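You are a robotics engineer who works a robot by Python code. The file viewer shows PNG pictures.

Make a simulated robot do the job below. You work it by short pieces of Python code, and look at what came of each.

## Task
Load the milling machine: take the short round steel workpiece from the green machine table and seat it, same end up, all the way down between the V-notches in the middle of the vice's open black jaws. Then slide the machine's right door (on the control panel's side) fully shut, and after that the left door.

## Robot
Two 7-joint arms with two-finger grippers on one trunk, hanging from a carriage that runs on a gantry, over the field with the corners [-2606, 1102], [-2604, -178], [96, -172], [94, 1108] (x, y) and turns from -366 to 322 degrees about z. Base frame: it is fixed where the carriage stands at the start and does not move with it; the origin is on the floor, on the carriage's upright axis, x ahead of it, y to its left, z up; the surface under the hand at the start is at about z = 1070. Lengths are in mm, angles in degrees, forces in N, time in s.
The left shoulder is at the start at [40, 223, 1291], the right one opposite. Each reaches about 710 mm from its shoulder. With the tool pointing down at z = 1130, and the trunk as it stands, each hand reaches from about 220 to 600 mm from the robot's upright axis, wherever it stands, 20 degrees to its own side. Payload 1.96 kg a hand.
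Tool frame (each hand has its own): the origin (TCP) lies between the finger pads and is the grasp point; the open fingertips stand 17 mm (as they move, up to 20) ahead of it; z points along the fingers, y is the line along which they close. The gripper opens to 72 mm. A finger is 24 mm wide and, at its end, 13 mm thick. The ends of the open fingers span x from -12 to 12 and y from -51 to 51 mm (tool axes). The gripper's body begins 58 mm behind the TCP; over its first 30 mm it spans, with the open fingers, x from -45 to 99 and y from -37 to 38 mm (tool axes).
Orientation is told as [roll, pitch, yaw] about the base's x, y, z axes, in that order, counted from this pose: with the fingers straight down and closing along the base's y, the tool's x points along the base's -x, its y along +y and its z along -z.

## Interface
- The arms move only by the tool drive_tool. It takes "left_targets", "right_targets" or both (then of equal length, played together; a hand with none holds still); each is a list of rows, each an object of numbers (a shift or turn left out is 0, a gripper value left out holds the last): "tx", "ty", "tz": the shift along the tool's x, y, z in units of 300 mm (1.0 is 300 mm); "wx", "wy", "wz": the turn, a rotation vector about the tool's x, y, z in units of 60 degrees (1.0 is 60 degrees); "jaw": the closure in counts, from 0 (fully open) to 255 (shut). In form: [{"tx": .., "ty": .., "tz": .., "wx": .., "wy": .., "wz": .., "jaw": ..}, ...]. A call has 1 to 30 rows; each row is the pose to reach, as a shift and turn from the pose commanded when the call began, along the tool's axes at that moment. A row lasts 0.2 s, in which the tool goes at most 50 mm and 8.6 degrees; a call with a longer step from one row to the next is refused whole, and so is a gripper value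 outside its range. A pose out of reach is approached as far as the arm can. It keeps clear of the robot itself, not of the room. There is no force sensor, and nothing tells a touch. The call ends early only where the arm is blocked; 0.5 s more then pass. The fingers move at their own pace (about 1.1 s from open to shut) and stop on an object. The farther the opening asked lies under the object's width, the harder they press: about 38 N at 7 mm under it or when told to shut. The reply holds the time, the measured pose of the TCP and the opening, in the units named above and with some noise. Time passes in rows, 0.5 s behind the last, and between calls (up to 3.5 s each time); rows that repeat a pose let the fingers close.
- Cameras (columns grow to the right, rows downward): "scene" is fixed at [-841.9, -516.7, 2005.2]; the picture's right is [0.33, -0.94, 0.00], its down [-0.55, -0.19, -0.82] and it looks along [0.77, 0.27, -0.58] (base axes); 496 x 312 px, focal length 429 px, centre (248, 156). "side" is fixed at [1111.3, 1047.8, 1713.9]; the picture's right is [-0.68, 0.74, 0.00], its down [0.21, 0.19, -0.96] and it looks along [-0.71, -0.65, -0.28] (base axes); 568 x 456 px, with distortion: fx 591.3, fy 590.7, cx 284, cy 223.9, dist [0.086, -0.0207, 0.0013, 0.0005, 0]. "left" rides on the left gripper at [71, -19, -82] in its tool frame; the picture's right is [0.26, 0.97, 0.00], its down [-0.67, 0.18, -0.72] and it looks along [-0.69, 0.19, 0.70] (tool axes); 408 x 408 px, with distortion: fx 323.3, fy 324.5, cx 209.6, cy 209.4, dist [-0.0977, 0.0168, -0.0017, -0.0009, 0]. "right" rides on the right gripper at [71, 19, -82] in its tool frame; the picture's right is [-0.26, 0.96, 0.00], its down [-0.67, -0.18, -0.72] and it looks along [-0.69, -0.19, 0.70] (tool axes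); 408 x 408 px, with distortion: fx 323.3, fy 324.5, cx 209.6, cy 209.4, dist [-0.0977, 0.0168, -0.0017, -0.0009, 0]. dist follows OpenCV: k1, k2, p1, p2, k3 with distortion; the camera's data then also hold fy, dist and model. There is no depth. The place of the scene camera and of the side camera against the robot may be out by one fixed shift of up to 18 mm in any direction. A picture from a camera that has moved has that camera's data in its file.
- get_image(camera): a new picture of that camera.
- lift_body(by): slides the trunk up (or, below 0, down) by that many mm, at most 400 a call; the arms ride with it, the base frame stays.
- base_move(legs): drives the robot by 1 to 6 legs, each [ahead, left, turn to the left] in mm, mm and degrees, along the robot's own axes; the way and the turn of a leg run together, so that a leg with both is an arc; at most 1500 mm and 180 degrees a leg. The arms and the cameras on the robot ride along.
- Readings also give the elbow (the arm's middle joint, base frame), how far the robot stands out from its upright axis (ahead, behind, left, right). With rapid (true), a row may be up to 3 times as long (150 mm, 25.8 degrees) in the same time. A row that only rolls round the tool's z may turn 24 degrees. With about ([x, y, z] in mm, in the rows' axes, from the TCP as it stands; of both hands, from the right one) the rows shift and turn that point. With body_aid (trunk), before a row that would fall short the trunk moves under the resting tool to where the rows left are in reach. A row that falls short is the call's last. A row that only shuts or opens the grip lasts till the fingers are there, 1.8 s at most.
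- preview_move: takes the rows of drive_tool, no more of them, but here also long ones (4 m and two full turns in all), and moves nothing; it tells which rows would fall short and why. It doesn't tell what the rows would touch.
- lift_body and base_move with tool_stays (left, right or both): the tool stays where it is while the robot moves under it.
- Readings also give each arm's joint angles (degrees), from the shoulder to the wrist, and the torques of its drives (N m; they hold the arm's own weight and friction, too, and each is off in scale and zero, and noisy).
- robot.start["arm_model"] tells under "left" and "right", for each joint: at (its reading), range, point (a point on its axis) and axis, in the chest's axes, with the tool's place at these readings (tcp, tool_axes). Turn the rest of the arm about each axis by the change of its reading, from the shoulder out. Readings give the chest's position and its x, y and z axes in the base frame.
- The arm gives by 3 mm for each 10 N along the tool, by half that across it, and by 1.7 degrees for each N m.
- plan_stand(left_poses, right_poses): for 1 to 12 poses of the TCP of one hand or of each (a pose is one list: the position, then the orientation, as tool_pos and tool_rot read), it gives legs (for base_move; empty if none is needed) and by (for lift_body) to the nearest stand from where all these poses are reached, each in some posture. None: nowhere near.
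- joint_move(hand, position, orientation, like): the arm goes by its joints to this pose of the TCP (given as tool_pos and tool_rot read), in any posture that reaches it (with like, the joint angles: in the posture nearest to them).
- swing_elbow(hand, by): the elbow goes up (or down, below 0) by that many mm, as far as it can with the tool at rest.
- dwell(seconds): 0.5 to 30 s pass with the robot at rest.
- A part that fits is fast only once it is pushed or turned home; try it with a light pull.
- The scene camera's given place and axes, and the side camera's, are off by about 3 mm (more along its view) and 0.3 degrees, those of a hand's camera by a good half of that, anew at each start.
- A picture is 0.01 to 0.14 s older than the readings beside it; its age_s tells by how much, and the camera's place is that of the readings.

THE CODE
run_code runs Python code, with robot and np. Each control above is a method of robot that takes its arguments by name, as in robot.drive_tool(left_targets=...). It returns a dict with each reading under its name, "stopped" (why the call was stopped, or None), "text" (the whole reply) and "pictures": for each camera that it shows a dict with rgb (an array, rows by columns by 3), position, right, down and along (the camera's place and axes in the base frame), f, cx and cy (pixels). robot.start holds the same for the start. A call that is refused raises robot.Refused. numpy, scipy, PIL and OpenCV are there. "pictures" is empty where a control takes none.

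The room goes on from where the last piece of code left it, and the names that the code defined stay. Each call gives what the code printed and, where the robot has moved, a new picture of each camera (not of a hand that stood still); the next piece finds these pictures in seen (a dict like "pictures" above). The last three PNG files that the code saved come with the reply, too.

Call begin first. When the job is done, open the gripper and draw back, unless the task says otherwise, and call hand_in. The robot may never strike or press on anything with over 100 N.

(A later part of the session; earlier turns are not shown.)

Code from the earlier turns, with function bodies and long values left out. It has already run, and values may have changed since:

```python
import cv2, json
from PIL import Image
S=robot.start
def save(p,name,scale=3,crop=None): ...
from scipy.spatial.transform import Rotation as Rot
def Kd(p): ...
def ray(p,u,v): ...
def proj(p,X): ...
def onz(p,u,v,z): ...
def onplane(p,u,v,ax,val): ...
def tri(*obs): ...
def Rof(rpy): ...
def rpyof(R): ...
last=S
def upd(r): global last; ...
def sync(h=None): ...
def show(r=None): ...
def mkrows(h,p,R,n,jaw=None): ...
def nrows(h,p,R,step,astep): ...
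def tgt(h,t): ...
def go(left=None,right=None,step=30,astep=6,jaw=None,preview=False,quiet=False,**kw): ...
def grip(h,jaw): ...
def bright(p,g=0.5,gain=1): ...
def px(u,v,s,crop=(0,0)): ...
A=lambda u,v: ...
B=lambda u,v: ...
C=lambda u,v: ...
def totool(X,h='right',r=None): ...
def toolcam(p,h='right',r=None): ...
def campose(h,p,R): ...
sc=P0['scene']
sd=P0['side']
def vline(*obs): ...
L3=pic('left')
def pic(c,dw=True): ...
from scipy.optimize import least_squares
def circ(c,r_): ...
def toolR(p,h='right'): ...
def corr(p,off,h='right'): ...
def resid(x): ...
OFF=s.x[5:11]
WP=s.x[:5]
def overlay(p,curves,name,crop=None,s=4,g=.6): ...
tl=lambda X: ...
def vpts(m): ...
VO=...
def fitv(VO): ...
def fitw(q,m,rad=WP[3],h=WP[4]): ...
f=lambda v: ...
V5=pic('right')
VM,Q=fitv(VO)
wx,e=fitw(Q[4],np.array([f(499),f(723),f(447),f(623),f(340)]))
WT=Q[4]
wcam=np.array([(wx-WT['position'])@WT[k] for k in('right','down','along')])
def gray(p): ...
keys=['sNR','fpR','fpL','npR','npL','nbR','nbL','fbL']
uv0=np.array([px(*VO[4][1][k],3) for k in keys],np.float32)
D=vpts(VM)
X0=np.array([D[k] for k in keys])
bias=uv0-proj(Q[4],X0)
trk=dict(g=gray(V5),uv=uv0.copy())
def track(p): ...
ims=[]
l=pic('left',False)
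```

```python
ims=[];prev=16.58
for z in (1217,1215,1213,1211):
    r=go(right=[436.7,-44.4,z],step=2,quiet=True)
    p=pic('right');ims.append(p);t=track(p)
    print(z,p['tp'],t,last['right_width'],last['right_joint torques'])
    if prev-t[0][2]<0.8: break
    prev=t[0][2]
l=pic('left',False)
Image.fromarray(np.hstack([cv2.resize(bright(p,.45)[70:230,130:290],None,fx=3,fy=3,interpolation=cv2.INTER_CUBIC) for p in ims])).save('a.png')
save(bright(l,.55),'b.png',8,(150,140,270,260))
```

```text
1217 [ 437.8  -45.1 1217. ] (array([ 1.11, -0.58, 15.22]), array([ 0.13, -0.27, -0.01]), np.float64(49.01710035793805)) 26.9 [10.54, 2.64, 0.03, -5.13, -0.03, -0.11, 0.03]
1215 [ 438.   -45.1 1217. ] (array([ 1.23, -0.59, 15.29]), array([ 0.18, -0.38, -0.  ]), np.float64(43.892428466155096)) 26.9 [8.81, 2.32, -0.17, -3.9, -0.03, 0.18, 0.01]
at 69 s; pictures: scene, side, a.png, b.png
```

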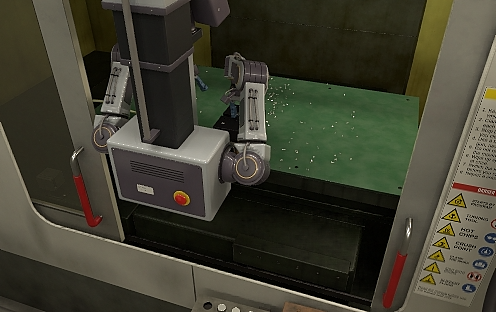

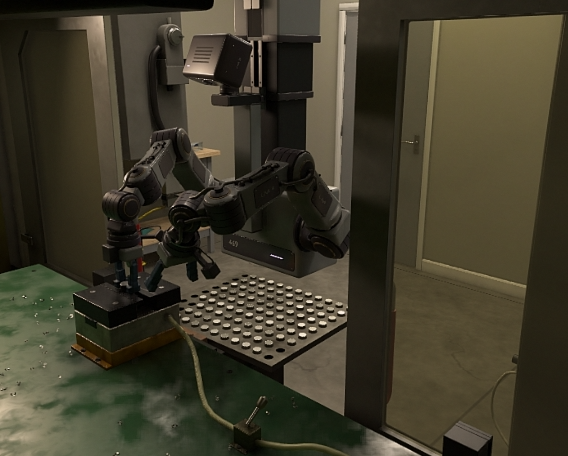

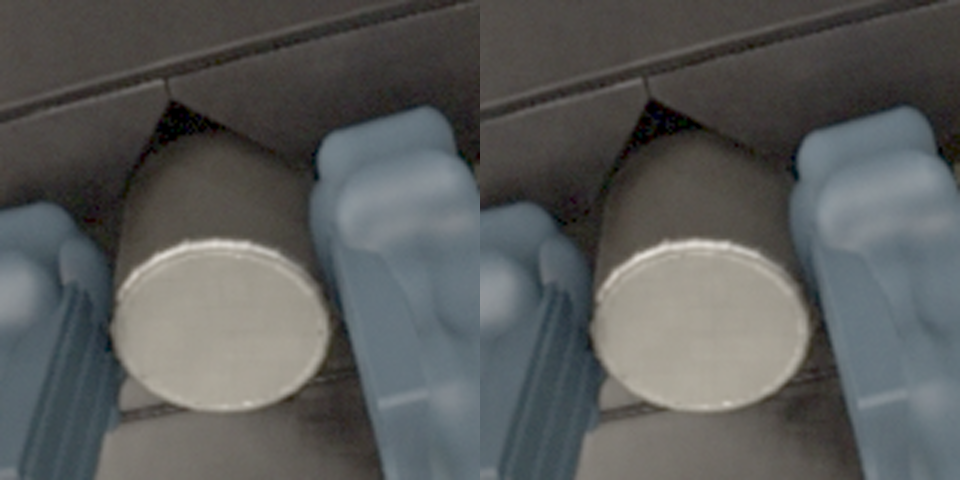

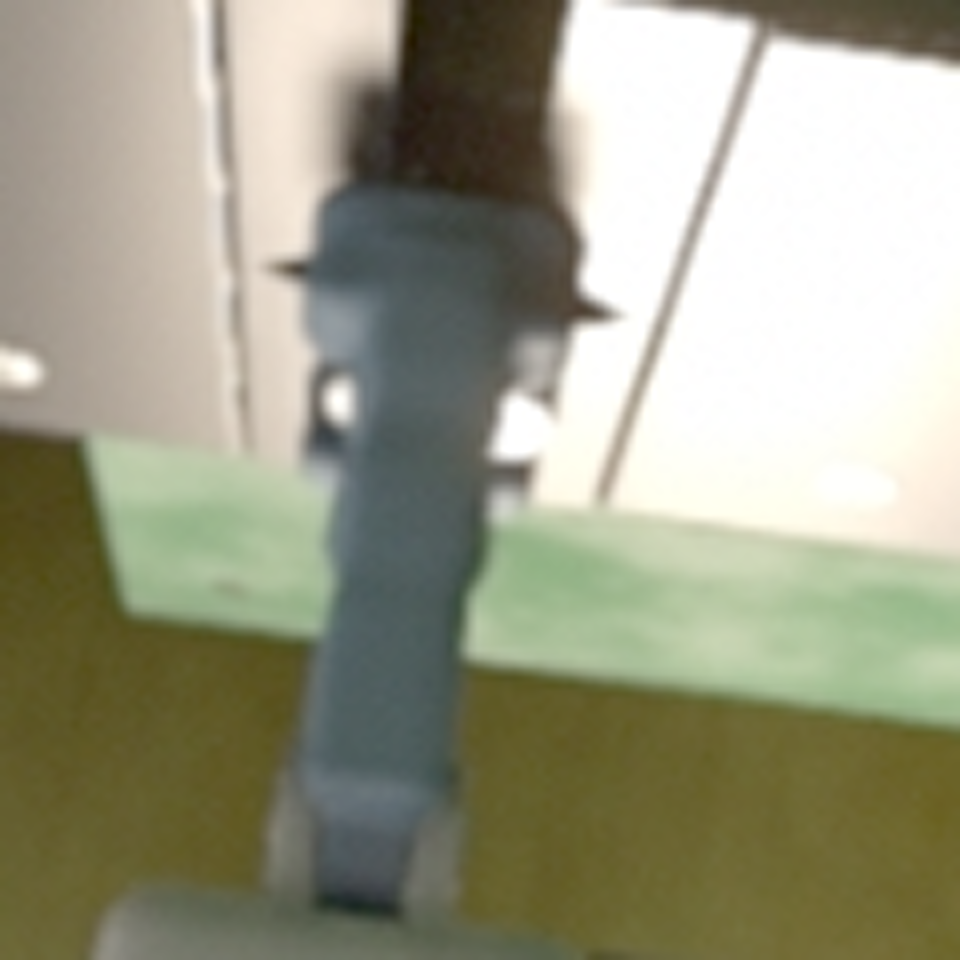

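```python
r=go(right=[436.7,-44.4,1217.8],step=2,quiet=True)
pa=pic('right');print(pa['tp'],last['right_joint torques'])
r=grip('right',120)
pb=pic('right');print(pb['tp'],last['right_joint torques'])
l=pic('left',False)
Image.fromarray(np.hstack([cv2.resize(bright(p,.45)[70:230,130:290],None,fx=4,fy=4,interpolation=cv2.INTER_CUBIC) for p in (pa,pb)])).save('a.png')
r=go(right=[436.7,-44.4,1255],step=8,quiet=True)
V6=pic('right');l=pic('left',False)
save(bright(V6,.45),'b.png',3)
save(bright(l,.55),'c.png',8,(150,140,270,260))
```

```text
[ 436.7  -43.8 1218.6] [11.41, 2.8, 0.24, -5.81, 0.06, -0.12, 0.04]
right width 38.3 None
[ 436.8  -43.7 1218.8] [11.16, 2.86, 0.08, -5.42, 0.05, -0.14, 0.02]
at 74 s; pictures: scene, right, side, a.png, b.png, c.png
```

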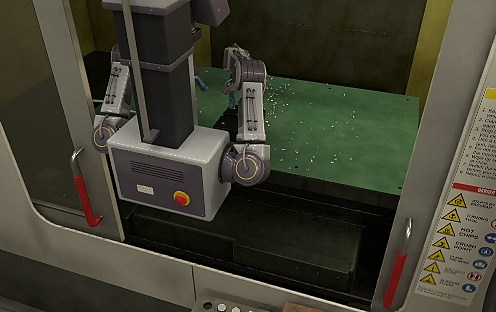

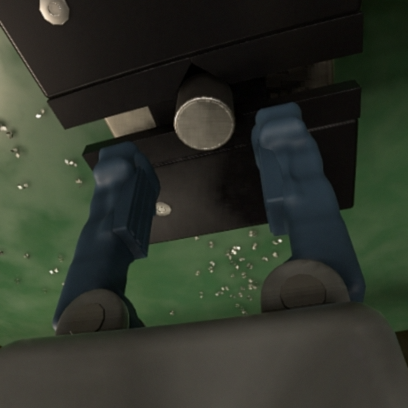

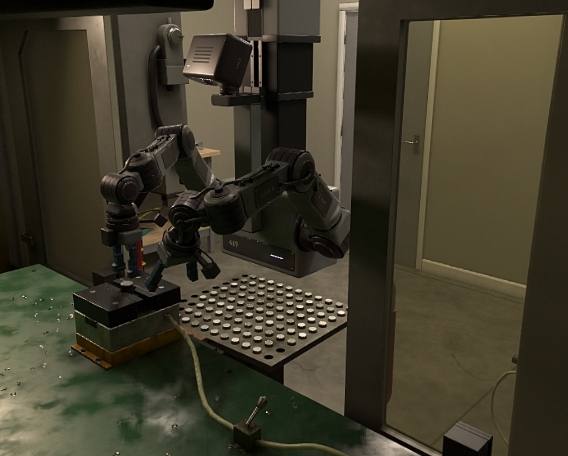

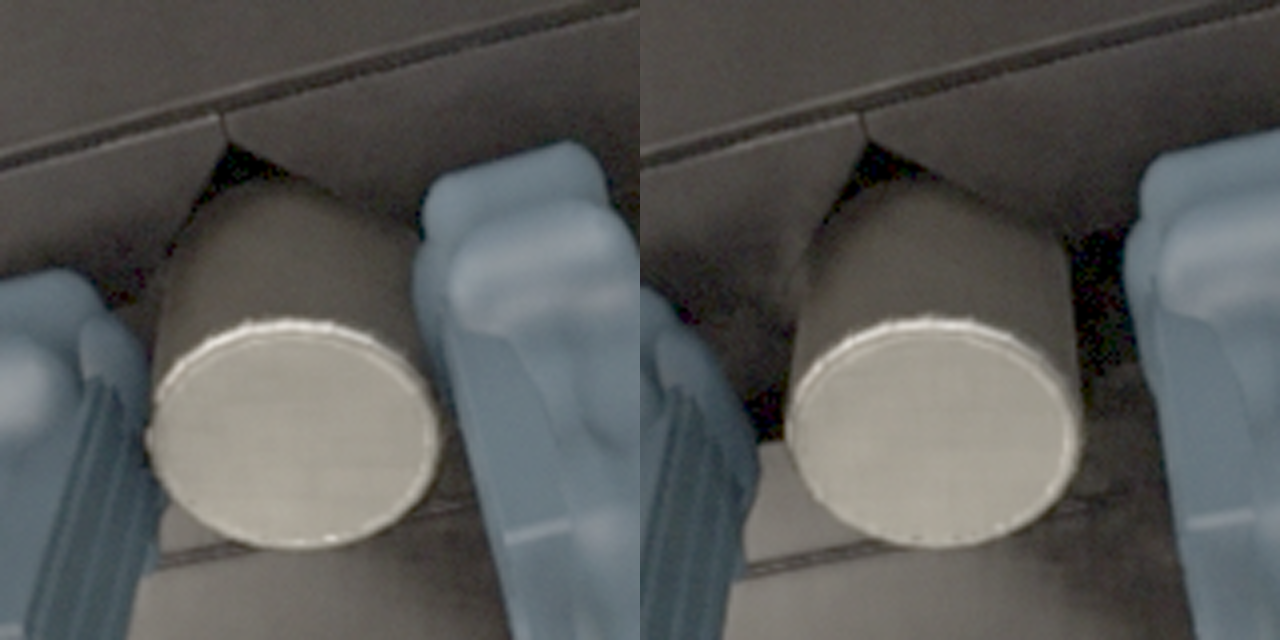

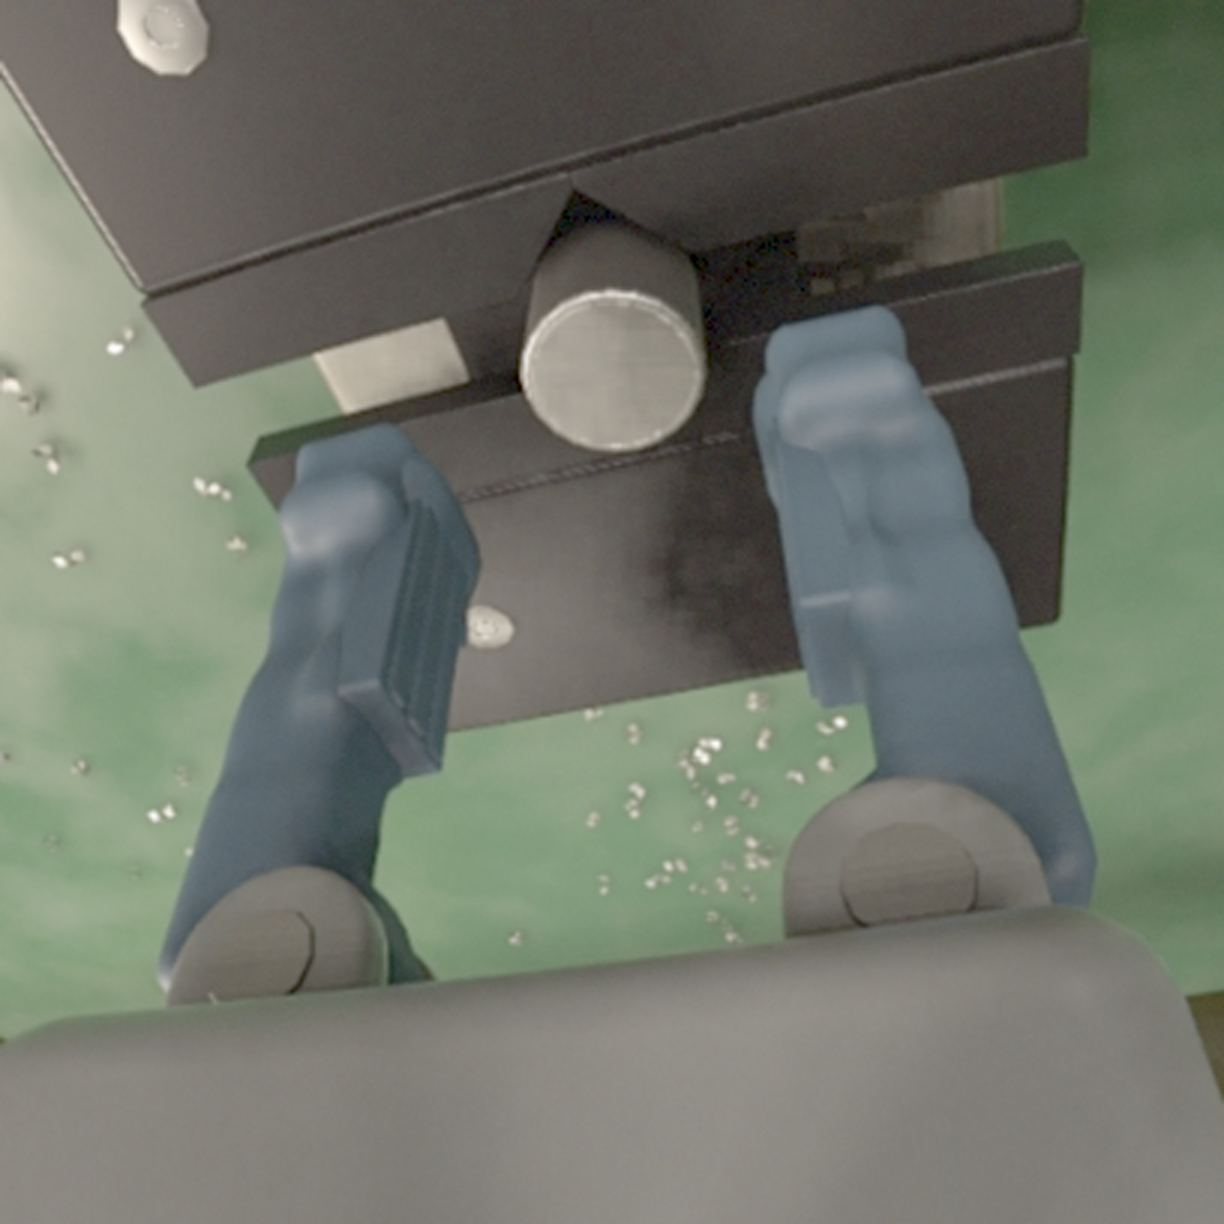

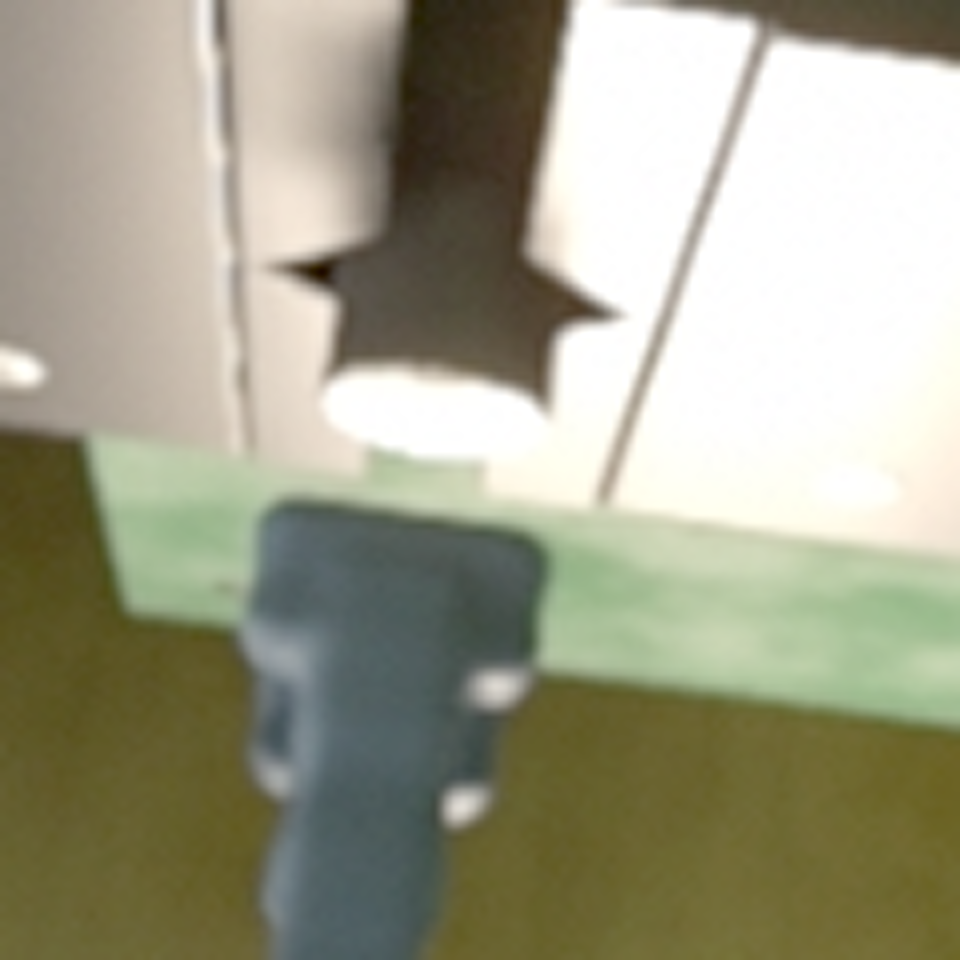

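```python
D=vpts(VM)
D['sFL']=D['sFR']+(D['sNL']-D['sNR'])
LO=dict(na=(378,262),fa=(650,296),sNL=(101,91),sNR=(180,335),sFL=(957,214),sFR=(822,425),npL=(484,38),fpL=(613,56),npR=(454,417),fpR=(543,429))
def pnp(p,O,pxf,h,prior=(6,.4)):
    uv=np.array([pxf(*v) for v in O.values()]);X=[D[k] for k in O]
    s=least_squares(lambda d:np.r_[((proj(corr(p,d,h),X)-uv)/.4).ravel(),d[:3]/prior[0],d[3:]/prior[1]],np.zeros(6))
    print('pnp',s.x,np.sqrt(np.mean(s.fun**2)));return corr(p,s.x,h)
QL=pnp(L3,LO,lambda u,v:px(u,v,6,(120,130)),'left')
Q6=pnp(corr(V6,OFF),dict(na=(575,189),sNR=(163,27),fpR=(247,465),fpL=(1083,262),npR=(196,387),npL=(1087,155),nbR=(141,303),nbL=(1089,37),fbL=(1080,352),sFR=(488,627)),lambda u,v:px(u,v,3),'right',(1.5,.3))
X,e=tri((Q6,*px(614,370,3)),(QL,*px(437,412,8,(150,140))));print('wp top rel',X-VM[:3],e)
for z in(1190,1188,1187,1186,1185):
    print(z-VM[2],'L edge y: leftcam',onz(QL,*px(470,92,8,(150,140)),z)[1].round(1),'rightcam',onz(Q[1],*px(783,130,3),z)[1].round(1),onz(Q[3],*px(803,275,3),z)[1].round(1),
          '| R edge: leftcam',onz(QL,*px(445,312,8,(150,140)),z)[1].round(1),'rightcam',onz(Q[1],*px(418,244,3),z)[1].round(1),onz(Q[3],*px(458,372,3),z)[1].round(1))
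```

```text
pnp [ 1.44 -2.99 -3.69  0.03  0.19 -0.16] 0.9072122310418419
pnp [-0.51  0.11 -0.78  0.24 -0.12  0.12] 0.6630726893361735
wp top rel [ 0.29 -0.47 14.57] [0.41 0.41]
-6.297335134702507 L edge y: leftcam -6.5 rightcam -15.5 -15.7 | R edge: leftcam -66.5 rightcam -73.4 -73.6
-8.297335134702507 L edge y: leftcam -10.4 rightcam -15.3 -15.6 | R edge: leftcam -71.3 rightcam -74.0 -74.3
-9.297335134702507 L edge y: leftcam -12.4 rightcam -15.3 -15.5 | R edge: leftcam -73.8 rightcam -74.4 -74.7
-10.297335134702507 L edge y: leftcam -14.3 rightcam -15.2 -15.5 | R edge: leftcam -76.2 rightcam -74.7 -75.0
-11.297335134702507 L edge y: leftcam -16.2 rightcam -15.2 -15.4 | R edge: leftcam -78.6 rightcam -75.0 -75.4
at 74 s; pictures: none, as the robot has not moved
```

```python
r=go(right=[436.7,-44.4,1320],step=20,quiet=True)
r=go(right=[350,-200,1350],jaw=0,quiet=True)
r=go(left=([410,140,1320],[0,-15,-50]),quiet=True)
r=go(left=([350,150,1350],[0,0,0]))
```

```text
t 82.1 stopped None
  left [352.9, 149.1, 1349.8] [0.1, -0.4, -0.1] w 72.0 elb [113.2, 166.0, 1537.6] 
     q [169.8, -13.9, -13.1, 89.0, -68.2, -73.1, 56.5] tq [12.47, 2.22, -1.78, -4.18, -0.08, -0.09, -0.04]
  right [351.0, -200.3, 1349.6] [-0.1, 0.1, -0.2] w 71.4 elb [110.6, -253.8, 1543.0] 
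     q [169.9, 9.8, 27.6, 93.4, 59.7, -74.5, -32.3] tq [7.83, -0.78, 0.49, -5.62, 0.01, -0.11, 0.04]
  base [-3.2, 4.8, -0.0] chest [-1.1, -0.1, 1290.5] out [399.0, 94.0, 284.0, 318.0]
at 82 s; pictures: scene, right, left, side
```

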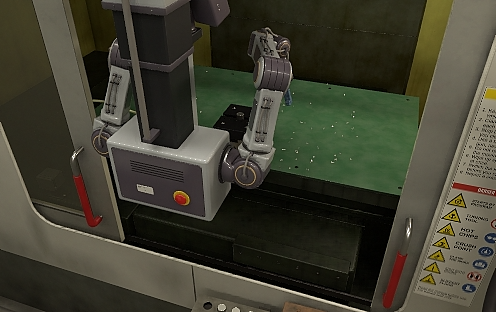

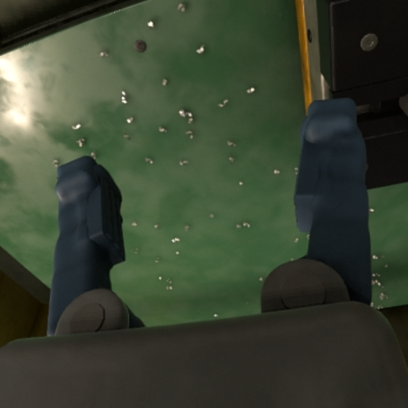

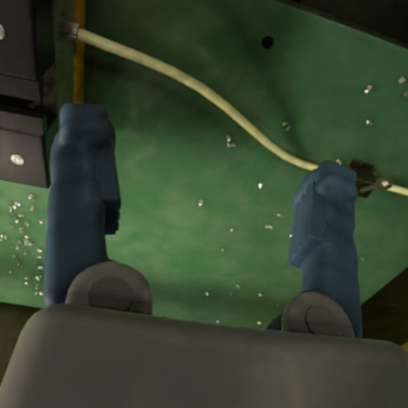

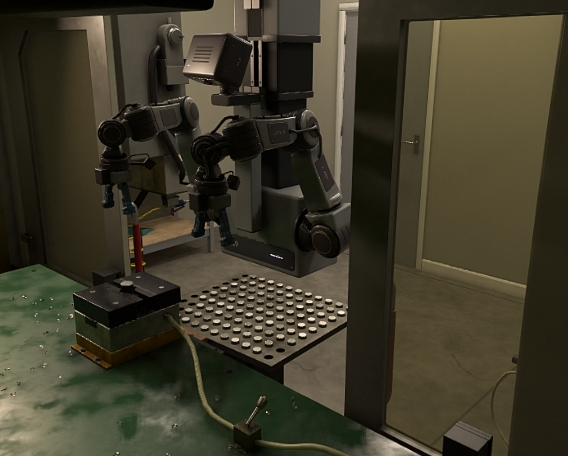

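```python
r=upd(robot.base_move(legs=[[-60,-50,0],[-480,-50,0]]));show();sync()
print(r['text'])
```

```text
t 85.7 stopped None
  left [-196.3, 49.0, 1349.2] [0.1, -0.3, -0.2] w 72.0 elb [-436.2, 69.3, 1541.7] 
     q [169.8, -13.8, -13.1, 89.0, -68.2, -73.2, 56.5] tq [11.44, 2.93, -1.61, -4.37, -0.03, -0.08, 0.0]
  right [-195.6, -299.2, 1347.9] [-0.1, 0.1, -0.2] w 71.4 elb [-438.1, -356.4, 1538.6] 
     q [169.9, 9.8, 27.6, 93.5, 59.7, -74.5, -32.3] tq [7.06, -1.57, 0.32, -5.59, 0.06, -0.18, 0.0]
  base [-546.8, -96.5, -0.0] chest [-548.4, -99.9, 1290.8] out [399.0, 94.0, 284.0, 318.0]
t: 85.7
left_tool_pos: [-196.3, 49.0, 1349.2]
left_tool_rot: [0.1, -0.3, -0.2]
left_width: 72.0
left_joint angles: [169.8, -13.8, -13.1, 89.0, -68.2, -73.2, 56.5]
left_joint torques: [11.44, 2.93, -1.61, -4.37, -0.03, -0.08, 0.0]
left_elbow: [-436.2, 69.3, 1541.7]
right_tool_pos: [-195.6, -299.2, 1347.9]
right_tool_rot: [-0.1, 0.1, -0.2]
right_width: 71.4
right_joint angles: [169.9, 9.8, 27.6, 93.5, 59.7, -74.5, -32.3]
right_joint torques: [7.06, -1.57, 0.32, -5.59, 0.06, -0.18, 0.0]
right_elbow: [-438.1, -356.4, 1538.6]
trunk travel left (down, up): [-614.0, 226.0]
robot x, y, heading: [-546.8, -96.5, -0.0]
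stands out: [399.0, 94.0, 284.0, 318.0]
chest position: [-548.4, -99.9, 1290.8]
chest axes: [[1.0, 0.0, 0.0], [0.0, 1.0, 0.0001], [0.0, -0.0001, 1.0]]
at 86 s; pictures: scene, right, left, side
```

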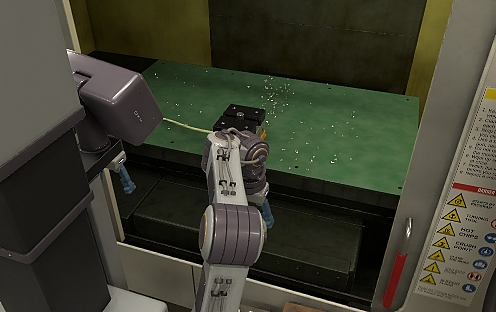

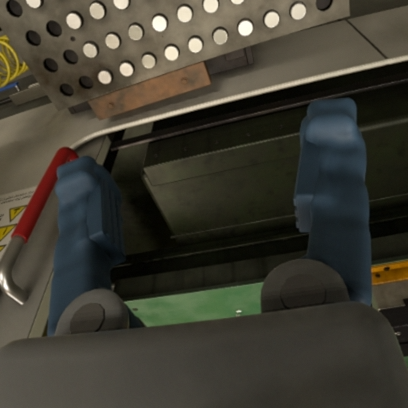

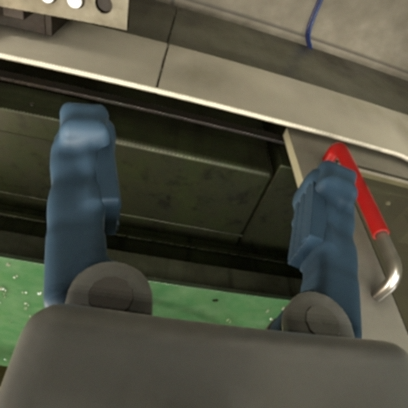

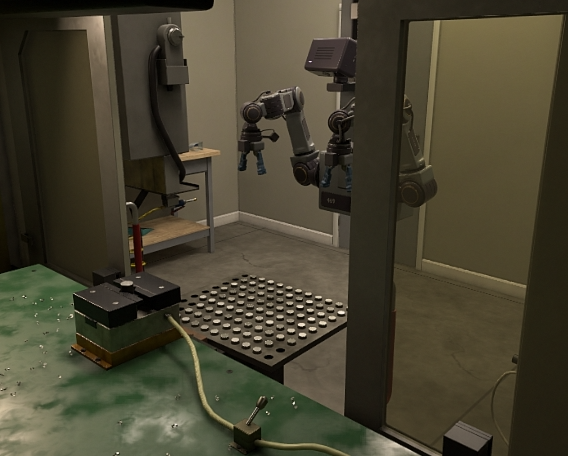

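```python
H0=dict(seen)
go(left=([-190,170,1250],[0,-45,10]),right=([-190,-430,1250],[0,-45,-20]),preview=True)
r=go(left=([-190,170,1250],[0,-45,10]),right=([-190,-430,1250],[0,-45,-20]))
HR1=pic('right');HL1=pic('left',False)
save(bright(HR1,.7),'a.png',3);save(bright(HL1,.7),'b.png',3)
```

```text
left hand would fall short: row 1, 2, 3, 4, 5, 6, 7, 8, 9 (row 1: the arm would meet the robot's body; short by 13.0 mm and 4.0 degrees; another posture of the arm reaches the last pose; with body_aid the robot looks for a place from which the rows are in reach)
!! left err 152.08464748290666 None t: 86.5
left_tool_pos: [-196.6, 53.3, 1347.3]
left_tool_rot: [-0.1, -1.6, 0.0]
left_width: 72.0
left_joint angles: [169.6, -16.9, -17.8, 89.8, -72.3, -69.4, 56.3]
left_joint torques: [12.49, 2.24, -2.41, -3.99, -0.04, 0.04, -0.03]
left_elbow: [-438.9, 56.7, 1532.5]
left hand out of reach, approached as far as the arm can: row 1 (row 1: the arm would meet the robot's body; short by 13.0 mm and 4.0 
!! right err 147.23831023208604 None t: 86.5
left_tool_pos: [-196.6, 53.3, 1347.3]
left_tool_rot: [-0.1, -1.6, 0.0]
left_width: 72.0
left_joint angles: [169.6, -16.9, -17.8, 89.8, -72.3, -69.4, 56.3]
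left_joint torques: [12.49, 2.24, -2.41, -3.99, -0.04, 0.04, -0.03]
left_elbow: [-438.9, 56.7, 1532.5]
left hand out of reach, approached as far as the arm can: row 1 (row 1: the arm would meet the robot's body; short by 13.0 mm and 4.0 
t 86.5 stopped None
  left [-196.6, 53.3, 1347.3] [-0.1, -1.6, 0.0] w 72.0 elb [-438.9, 56.7, 1532.5] 
     q [169.6, -16.9, -17.8, 89.8, -72.3, -69.4, 56.3] tq [12.49, 2.24, -2.41, -3.99, -0.04, 0.04, -0.03]
  right [-194.8, -312.2, 1338.2] [-0.6, -4.9, -2.4] w 71.4 elb [-440.0, -386.8, 1533.9] 
     q [169.6, 17.9, 34.0, 98.7, 65.6, -63.6, -29.7] tq [6.92, -1.53, 1.4, -5.09, 0.02, 0.03, 0.03]
  base [-547.3, -96.5, -0.0] chest [-548.9, -100.0, 1290.5] out [396.0, 94.0, 286.0, 356.0]
at 87 s; pictures: scene, right, left, side, a.png, b.png
```

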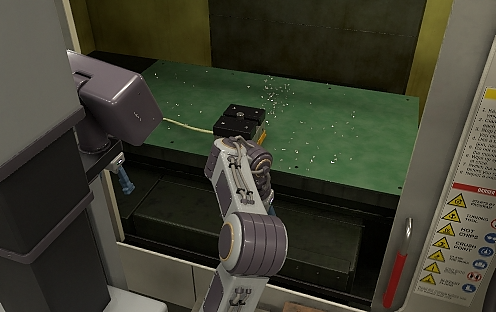

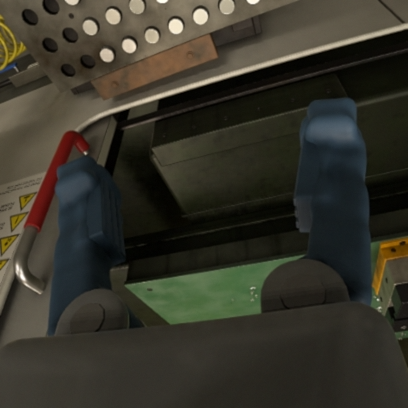

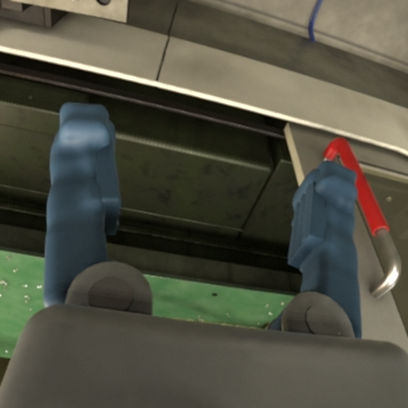

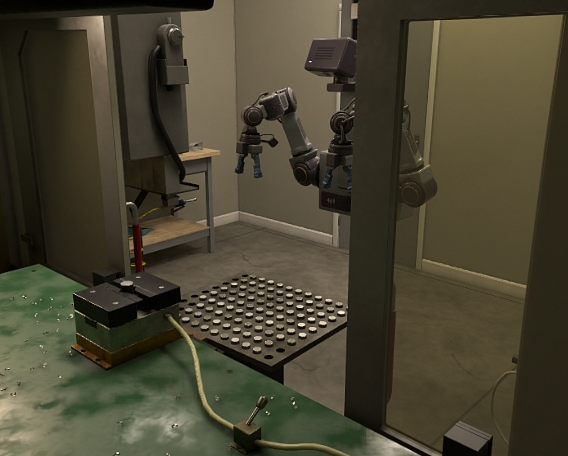

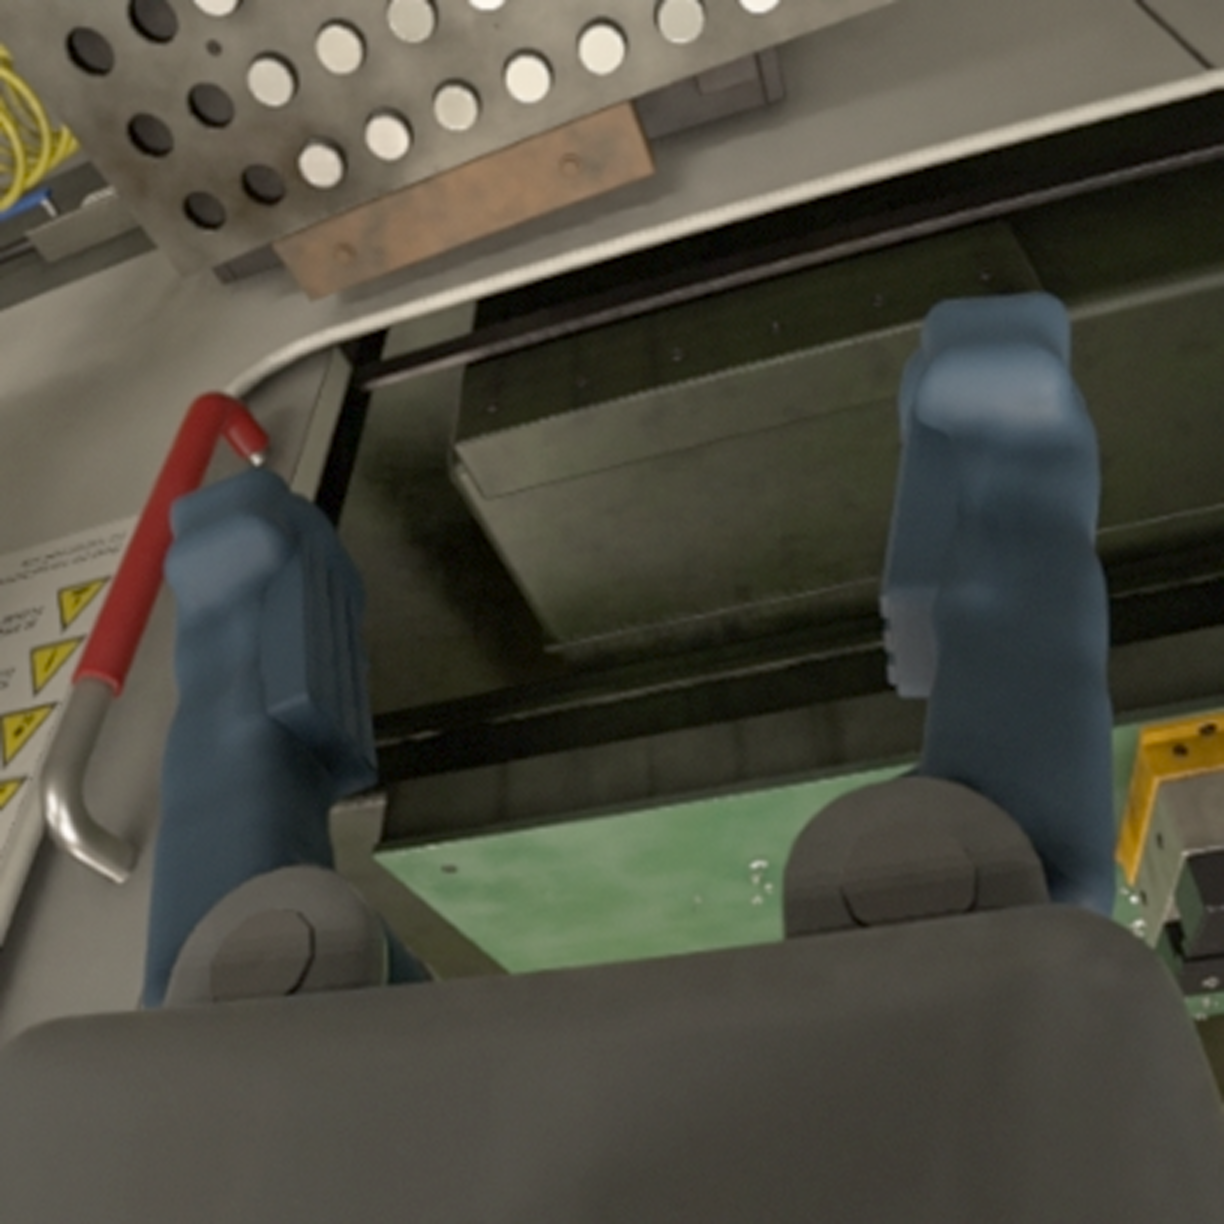

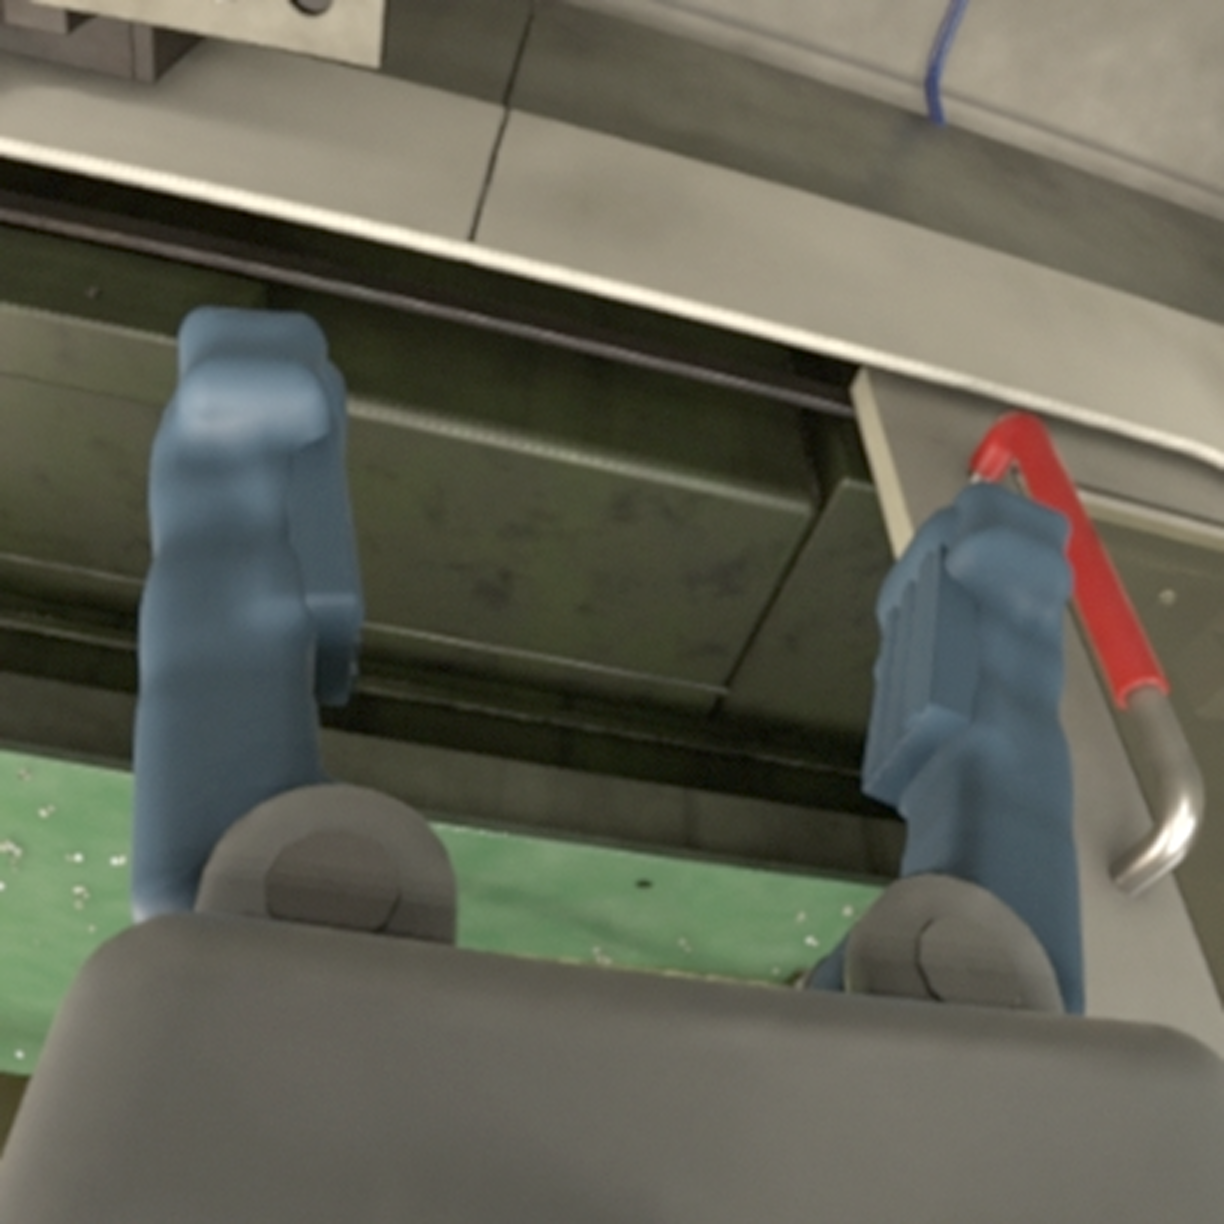

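```python
sync()
qr=corr(HR1,OFF)
print('R red top',tri((qr,*px(98,683,3)),(sc,*px(1208,762,3)),(sd,*px(341,561,2.5))))
print('L red top',tri((HL1,*px(1142,693,3)),(sc,*px(234,529,3)),(sd,*px(990,778,2.5))))
print('R top foot',tri((qr,*px(125,868,3)),(sc,*px(1229,660,3))))
print('L top foot',tri((HL1,*px(1125,884,3)),(sc,*px(247,446,3))))
print('R low bend',tri((qr,*px(215,410,3)),(sc,*px(1162,912,3))))
print('L low bend',tri((HL1,*px(1018,428,3)),(sc,*px(277,670,3))))
print('seam',tri((HL1,*px(472,240,3)),(sc,*px(579,797,3)),(qr,*px(1210,68,3))))
print('L door low corner',tri((HL1,*px(870,372,3)),(sc,*px(360,722,3))))
print('tray corner',tri((HL1,*px(381,66,3)),(sc,*px(592,900,3))))
AM=S['arm_model']
def fk(h,q):
    m=AM[h];R=np.eye(3);t=np.zeros(3);pts=[];axs=[]
    for i in range(7):
        a=R@np.array(m['axis'][i]);a/=np.linalg.norm(a);c=R@np.array(m['point'][i])+t
        pts.append(c);axs.append(a)
        D_=Rot.from_rotvec(a*np.radians(q[i]-m['at'][i])).as_matrix()
        R=D_@R;t=D_@(t-c)+c
    return R@np.array(m['tcp'])+t,R@np.array(m['tool_axes']).T,np.array(pts),np.array(axs)
for h in('left','right'):
    p_,R_,pts,ax=fk(h,last[h+'_joint angles']);print(p_+last['chest position'],rpyof(R_),pts[3]+last['chest position'])
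def ik(h,p,R,q0,chest,wreg=0.02):
    rg=np.array(AM[h]['range'])
    def res(q):
        a,b,_,_=fk(h,q);return np.r_[a+chest-p,Rot.from_matrix(b@R.T).as_rotvec(degrees=True)*3,wreg*(q-q0),0.5*np.maximum(0,15-(q-rg[:,0]))*.2,0.5*np.maximum(0,15-(rg[:,1]-q))*.2]
    s=least_squares(res,np.clip(q0,rg[:,0]+1,rg[:,1]-1),bounds=(rg[:,0],rg[:,1]));return s.x,np.linalg.norm(s.fun[:6])
```

```text
R red top (array([  14.5 , -648.04, 1140.71]), array([9.04, 7.66, 2.22]))
L red top (array([  17.56,  379.36, 1135.39]), array([7.32, 7.1 , 8.42]))
R top foot (array([  65.36, -647.05, 1216.01]), array([8.12, 8.12]))
L top foot (array([ 125.68,  429.16, 1171.26]), array([0.7, 0.7]))
R low bend (array([   9.19, -642.35,  934.28]), array([7.66, 7.66]))
L low bend (array([-32.04, 315.15, 997.24]), array([1.53, 1.53]))
seam (array([ 43.87,   1.47, 806.08]), array([ 5.41, 11.21,  9.33]))
L door low corner (array([ 31.4 , 278.7 , 864.14]), array([0.67, 0.67]))
tray corner (array([-53.15, -64.61, 789.67]), array([4.27, 4.27]))
[-197.     51.95 1347.21] [-0.07 -1.67 -0.01] [-437.86   54.98 1533.48]
[-197.01 -313.06 1337.33] [-0.63 -4.89 -2.38] [-440.24 -387.97 1534.81]
at 87 s; pictures: none, as the robot has not moved
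```

```python
def ikpath(h,poses,q0,chest):
    q=np.array(q0,float)
    for p,rp in poses:
        q,e=ik(h,np.array(p,float),Rof(rp),q,chest)
        print(p,rp,'err %.1f'%e,np.round(q).astype(int),'elbow',np.round(fk(h,q)[2][3]+chest))
    return q
for cx in(-500,-570):
  ch=np.array([cx,-170,1290.])
  for q0 in(last['right_joint angles'],[30,20,0,80,0,0,0]):
    print('chest',ch,q0)
    ikpath('right',[([-100,-600,1110],[0,-90,0])]+[([15,y,1110],[0,-90,0]) for y in(-645,-500,-350,-200,-45)],q0,ch)
print(fk('right',[0,0,0,2,0,0,0])[:3])
```

```text
chest [-500. -170. 1290.] [169.5, 17.9, 34.1, 98.7, 65.7, -63.6, -29.7]
[-100, -600, 1110] [0, -90, 0] err 0.0 [ 144   84  -26  111  -65   13 -104] elbow [-431. -653. 1287.]
[15, -645, 1110] [0, -90, 0] err 0.0 [102  60   8  75 -62  23 -68] elbow [-322. -615. 1291.]
[15, -500, 1110] [0, -90, 0] err 0.0 [101  49  14  99 -68  44 -91] elbow [-281. -584. 1298.]
[15, -350, 1110] [0, -90, 0] err 0.1 [  77   37   50  102  -76   56 -125] elbow [-248. -532. 1224.]
[15, -200, 1110] [0, -90, 0] err 0.1 [  54   10   82   84  -77   52 -154] elbow [-251. -411. 1133.]
[15, -45, 1110] [0, -90, 0] err 0.1 [  63  -22   67   45  -50   68 -116] elbow [-258. -271. 1175.]
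chest [-500. -170. 1290.] [30, 20, 0, 80, 0, 0, 0]
[-100, -600, 1110] [0, -90, 0] err 0.1 [ 127   77  -17  110  -74   17 -101] elbow [-403. -648. 1300.]
[15, -645, 1110] [0, -90, 0] err 0.0 [102  60   8  75 -61  23 -68] elbow [-323. -616. 1291.]
[15, -500, 1110] [0, -90, 0] err 0.0 [101  49  14  99 -68  44 -91] elbow [-281. -584. 1298.]
[15, -350, 1110] [0, -90, 0] err 0.1 [  77   37   50  102  -76   56 -125] elbow [-248. -532. 1224.]
[15, -200, 1110] [0, -90, 0] err 0.1 [  54   10   82   84  -77   52 -154] elbow [-251. -411. 1133.]
[15, -45, 1110] [0, -90, 0] err 0.1 [  63  -22   67   45  -50   68 -116] elbow [-258. -271. 1175.]
chest [-570. -170. 1290.] [169.5, 17.9, 34.1, 98.7, 65.7, -63.6, -29.7]
[-100, -600, 1110] [0, -90, 0] err 0.1 [ 163  117   -2  103  -17    4 -120] elbow [-539. -624. 1166.]
[15, -645, 1110] [0, -90, 0] err 94.6 [ 170  113    0   94   -5    2 -113] elbow [-520. -633. 1185.]
[15, -500, 1110] [0, -90, 0] err 108.7 [ 170  134    0  110   -4   10 -136] elbow [-534. -579. 1106.]
[15, -350, 1110] [0, -90, 0] err 145.3 [ 170  147  -11  120   -8   14 -152] elbow [-542. -530. 1067.]
[15, -200, 1110] [0, -90, 0] err 214.5 [ 170  147  -24  125  -11   14 -158] elbow [-544. -525. 1064.]
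[15, -45, 1110] [0, -90, 0] err 309.3 [ 170  147  -35  128  -12   12 -163] elbow [-547. -521. 1062.]
chest [-570. -170. 1290.] [30, 20, 0, 80, 0, 0, 0]
[-100, -600, 1110] [0, -90, 0] err 0.0 [110  64   2  96 -69  27 -86] elbow [-412. -626. 1303.]
[15, -645, 1110] [0, -90, 0] err 0.0 [ 89  50  20  52 -50  21 -52] elbow [-354. -585. 1262.]
[15, -500, 1110] [0, -90, 0] err 0.0 [ 98  42  22  81 -49  42 -71] elbow [-328. -559. 1293.]
[15, -350, 1110] [0, -90, 0] err 0.0 [ 94  26  34  87 -42  61 -76] elbow [-288. -493. 1285.]
[15, -200, 1110] [0, -90, 0] err 0.0 [ 84   7  54  73 -28  69 -79] elbow [-272. -403. 1244.]
[15, -45, 1110] [0, -90, 0] err 12.4 [ 72 -23  65  34 -13  59 -78] elbow [-314. -268. 1209.]
(array([  24.52, -222.67, -707.62]), array([[-1.  , -0.  , -0.03],
       [-0.  ,  1.  , -0.  ],
       [ 0.03, -0.  , -1.  ]]), array([[  40.  , -157.9 ,    0.  ],
       [  40.  , -222.7 ,    0.  ],
       [  39.97, -222.69,  -78.17],
       [  12.24, -222.69, -260.56],
       [  32.94, -222.71, -465.41],
       [  30.5 , -222.74, -534.73],
       [  28.62, -222.68, -589.69]]))
at 87 s; pictures: none, as the robot has not moved
```

```python
go0=go
def go(left=None,right=None,step=30,astep=6,force=False,**kw):
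    T={h:tgt(h,t) for h,t in(('left',left),('right',right)) if t is not None}
    n=max(nrows(h,*T[h],step,astep) for h in T)
    pr=robot.preview_move(**{h+'_targets':mkrows(h,*T[h],n) for h in T})
    if 'every row is in reach' not in pr['text'] and not force:
        raise RuntimeError(pr['text'])
    return go0(left=left,right=right,step=step,astep=astep,**kw)
ch=np.array(last['chest position'])
q=ikpath('right',[([-220,-470,1250],[0,-45,-55])],last['right_joint angles'],ch)
go0(right=([-220,-470,1250],[0,-45,-55]),preview=True)
go0(right=([-180,-480,1220],[0,-45,-55]),preview=True)
```

```text
[-220, -470, 1250] [0, -45, -55] err 0.1 [170  38  30 137  83  -4  34] elbow [-448. -471. 1498.]
right hand would fall short: row 8, 9, 10 (row 8: joint 1, 5 at its end (1 is at the shoulder); short by 16.0 mm and 6.0 degrees; the last pose is in reach with the trunk moved by 50.0 mm; with body_aid the robot looks for a place from which the rows are in reach)
every row is in reach
at 87 s; pictures: scene, side
```

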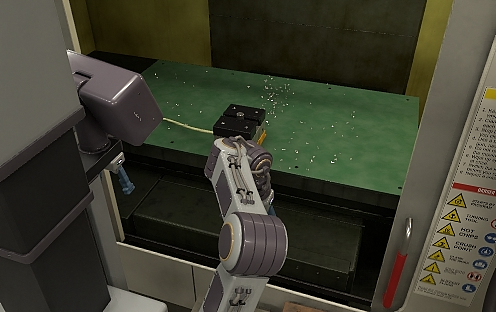

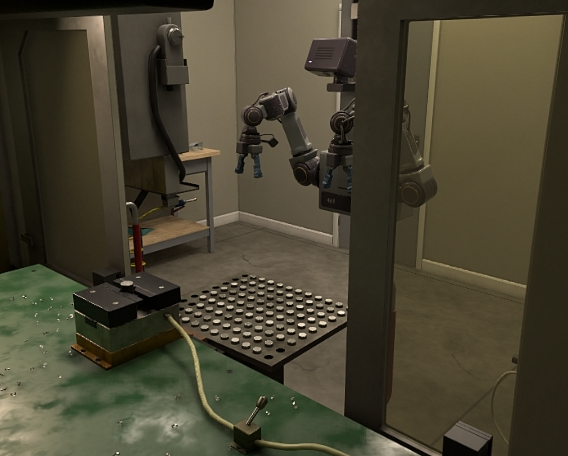

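```python
r=go(right=([-180,-480,1220],[0,-45,-55]))
HR2=pic('right');save(bright(HR2,.7),'a.png',3)
```

```text
t 89.8 stopped None
  left [-196.6, 53.3, 1347.4] [-0.1, -1.6, 0.0] w 72.0 elb [-435.2, 52.6, 1534.2] 
     q [169.6, -17.1, -17.9, 90.0, -72.3, -69.2, 56.1] tq [11.79, 2.94, -2.18, -4.08, 0.03, 0.03, -0.02]
  right [-180.7, -482.9, 1221.4] [-0.2, -45.1, -54.4] w 71.4 elb [-415.5, -458.5, 1494.6] 
     q [162.1, 33.6, 22.1, 129.3, 72.9, 3.7, 31.1] tq [6.94, -5.9, 2.2, -3.29, 0.7, 0.57, 0.05]
  base [-547.3, -96.5, -0.0] chest [-548.2, -100.7, 1292.0] out [420.0, 94.0, 286.0, 428.0]
at 90 s; pictures: scene, right, side, a.png
```

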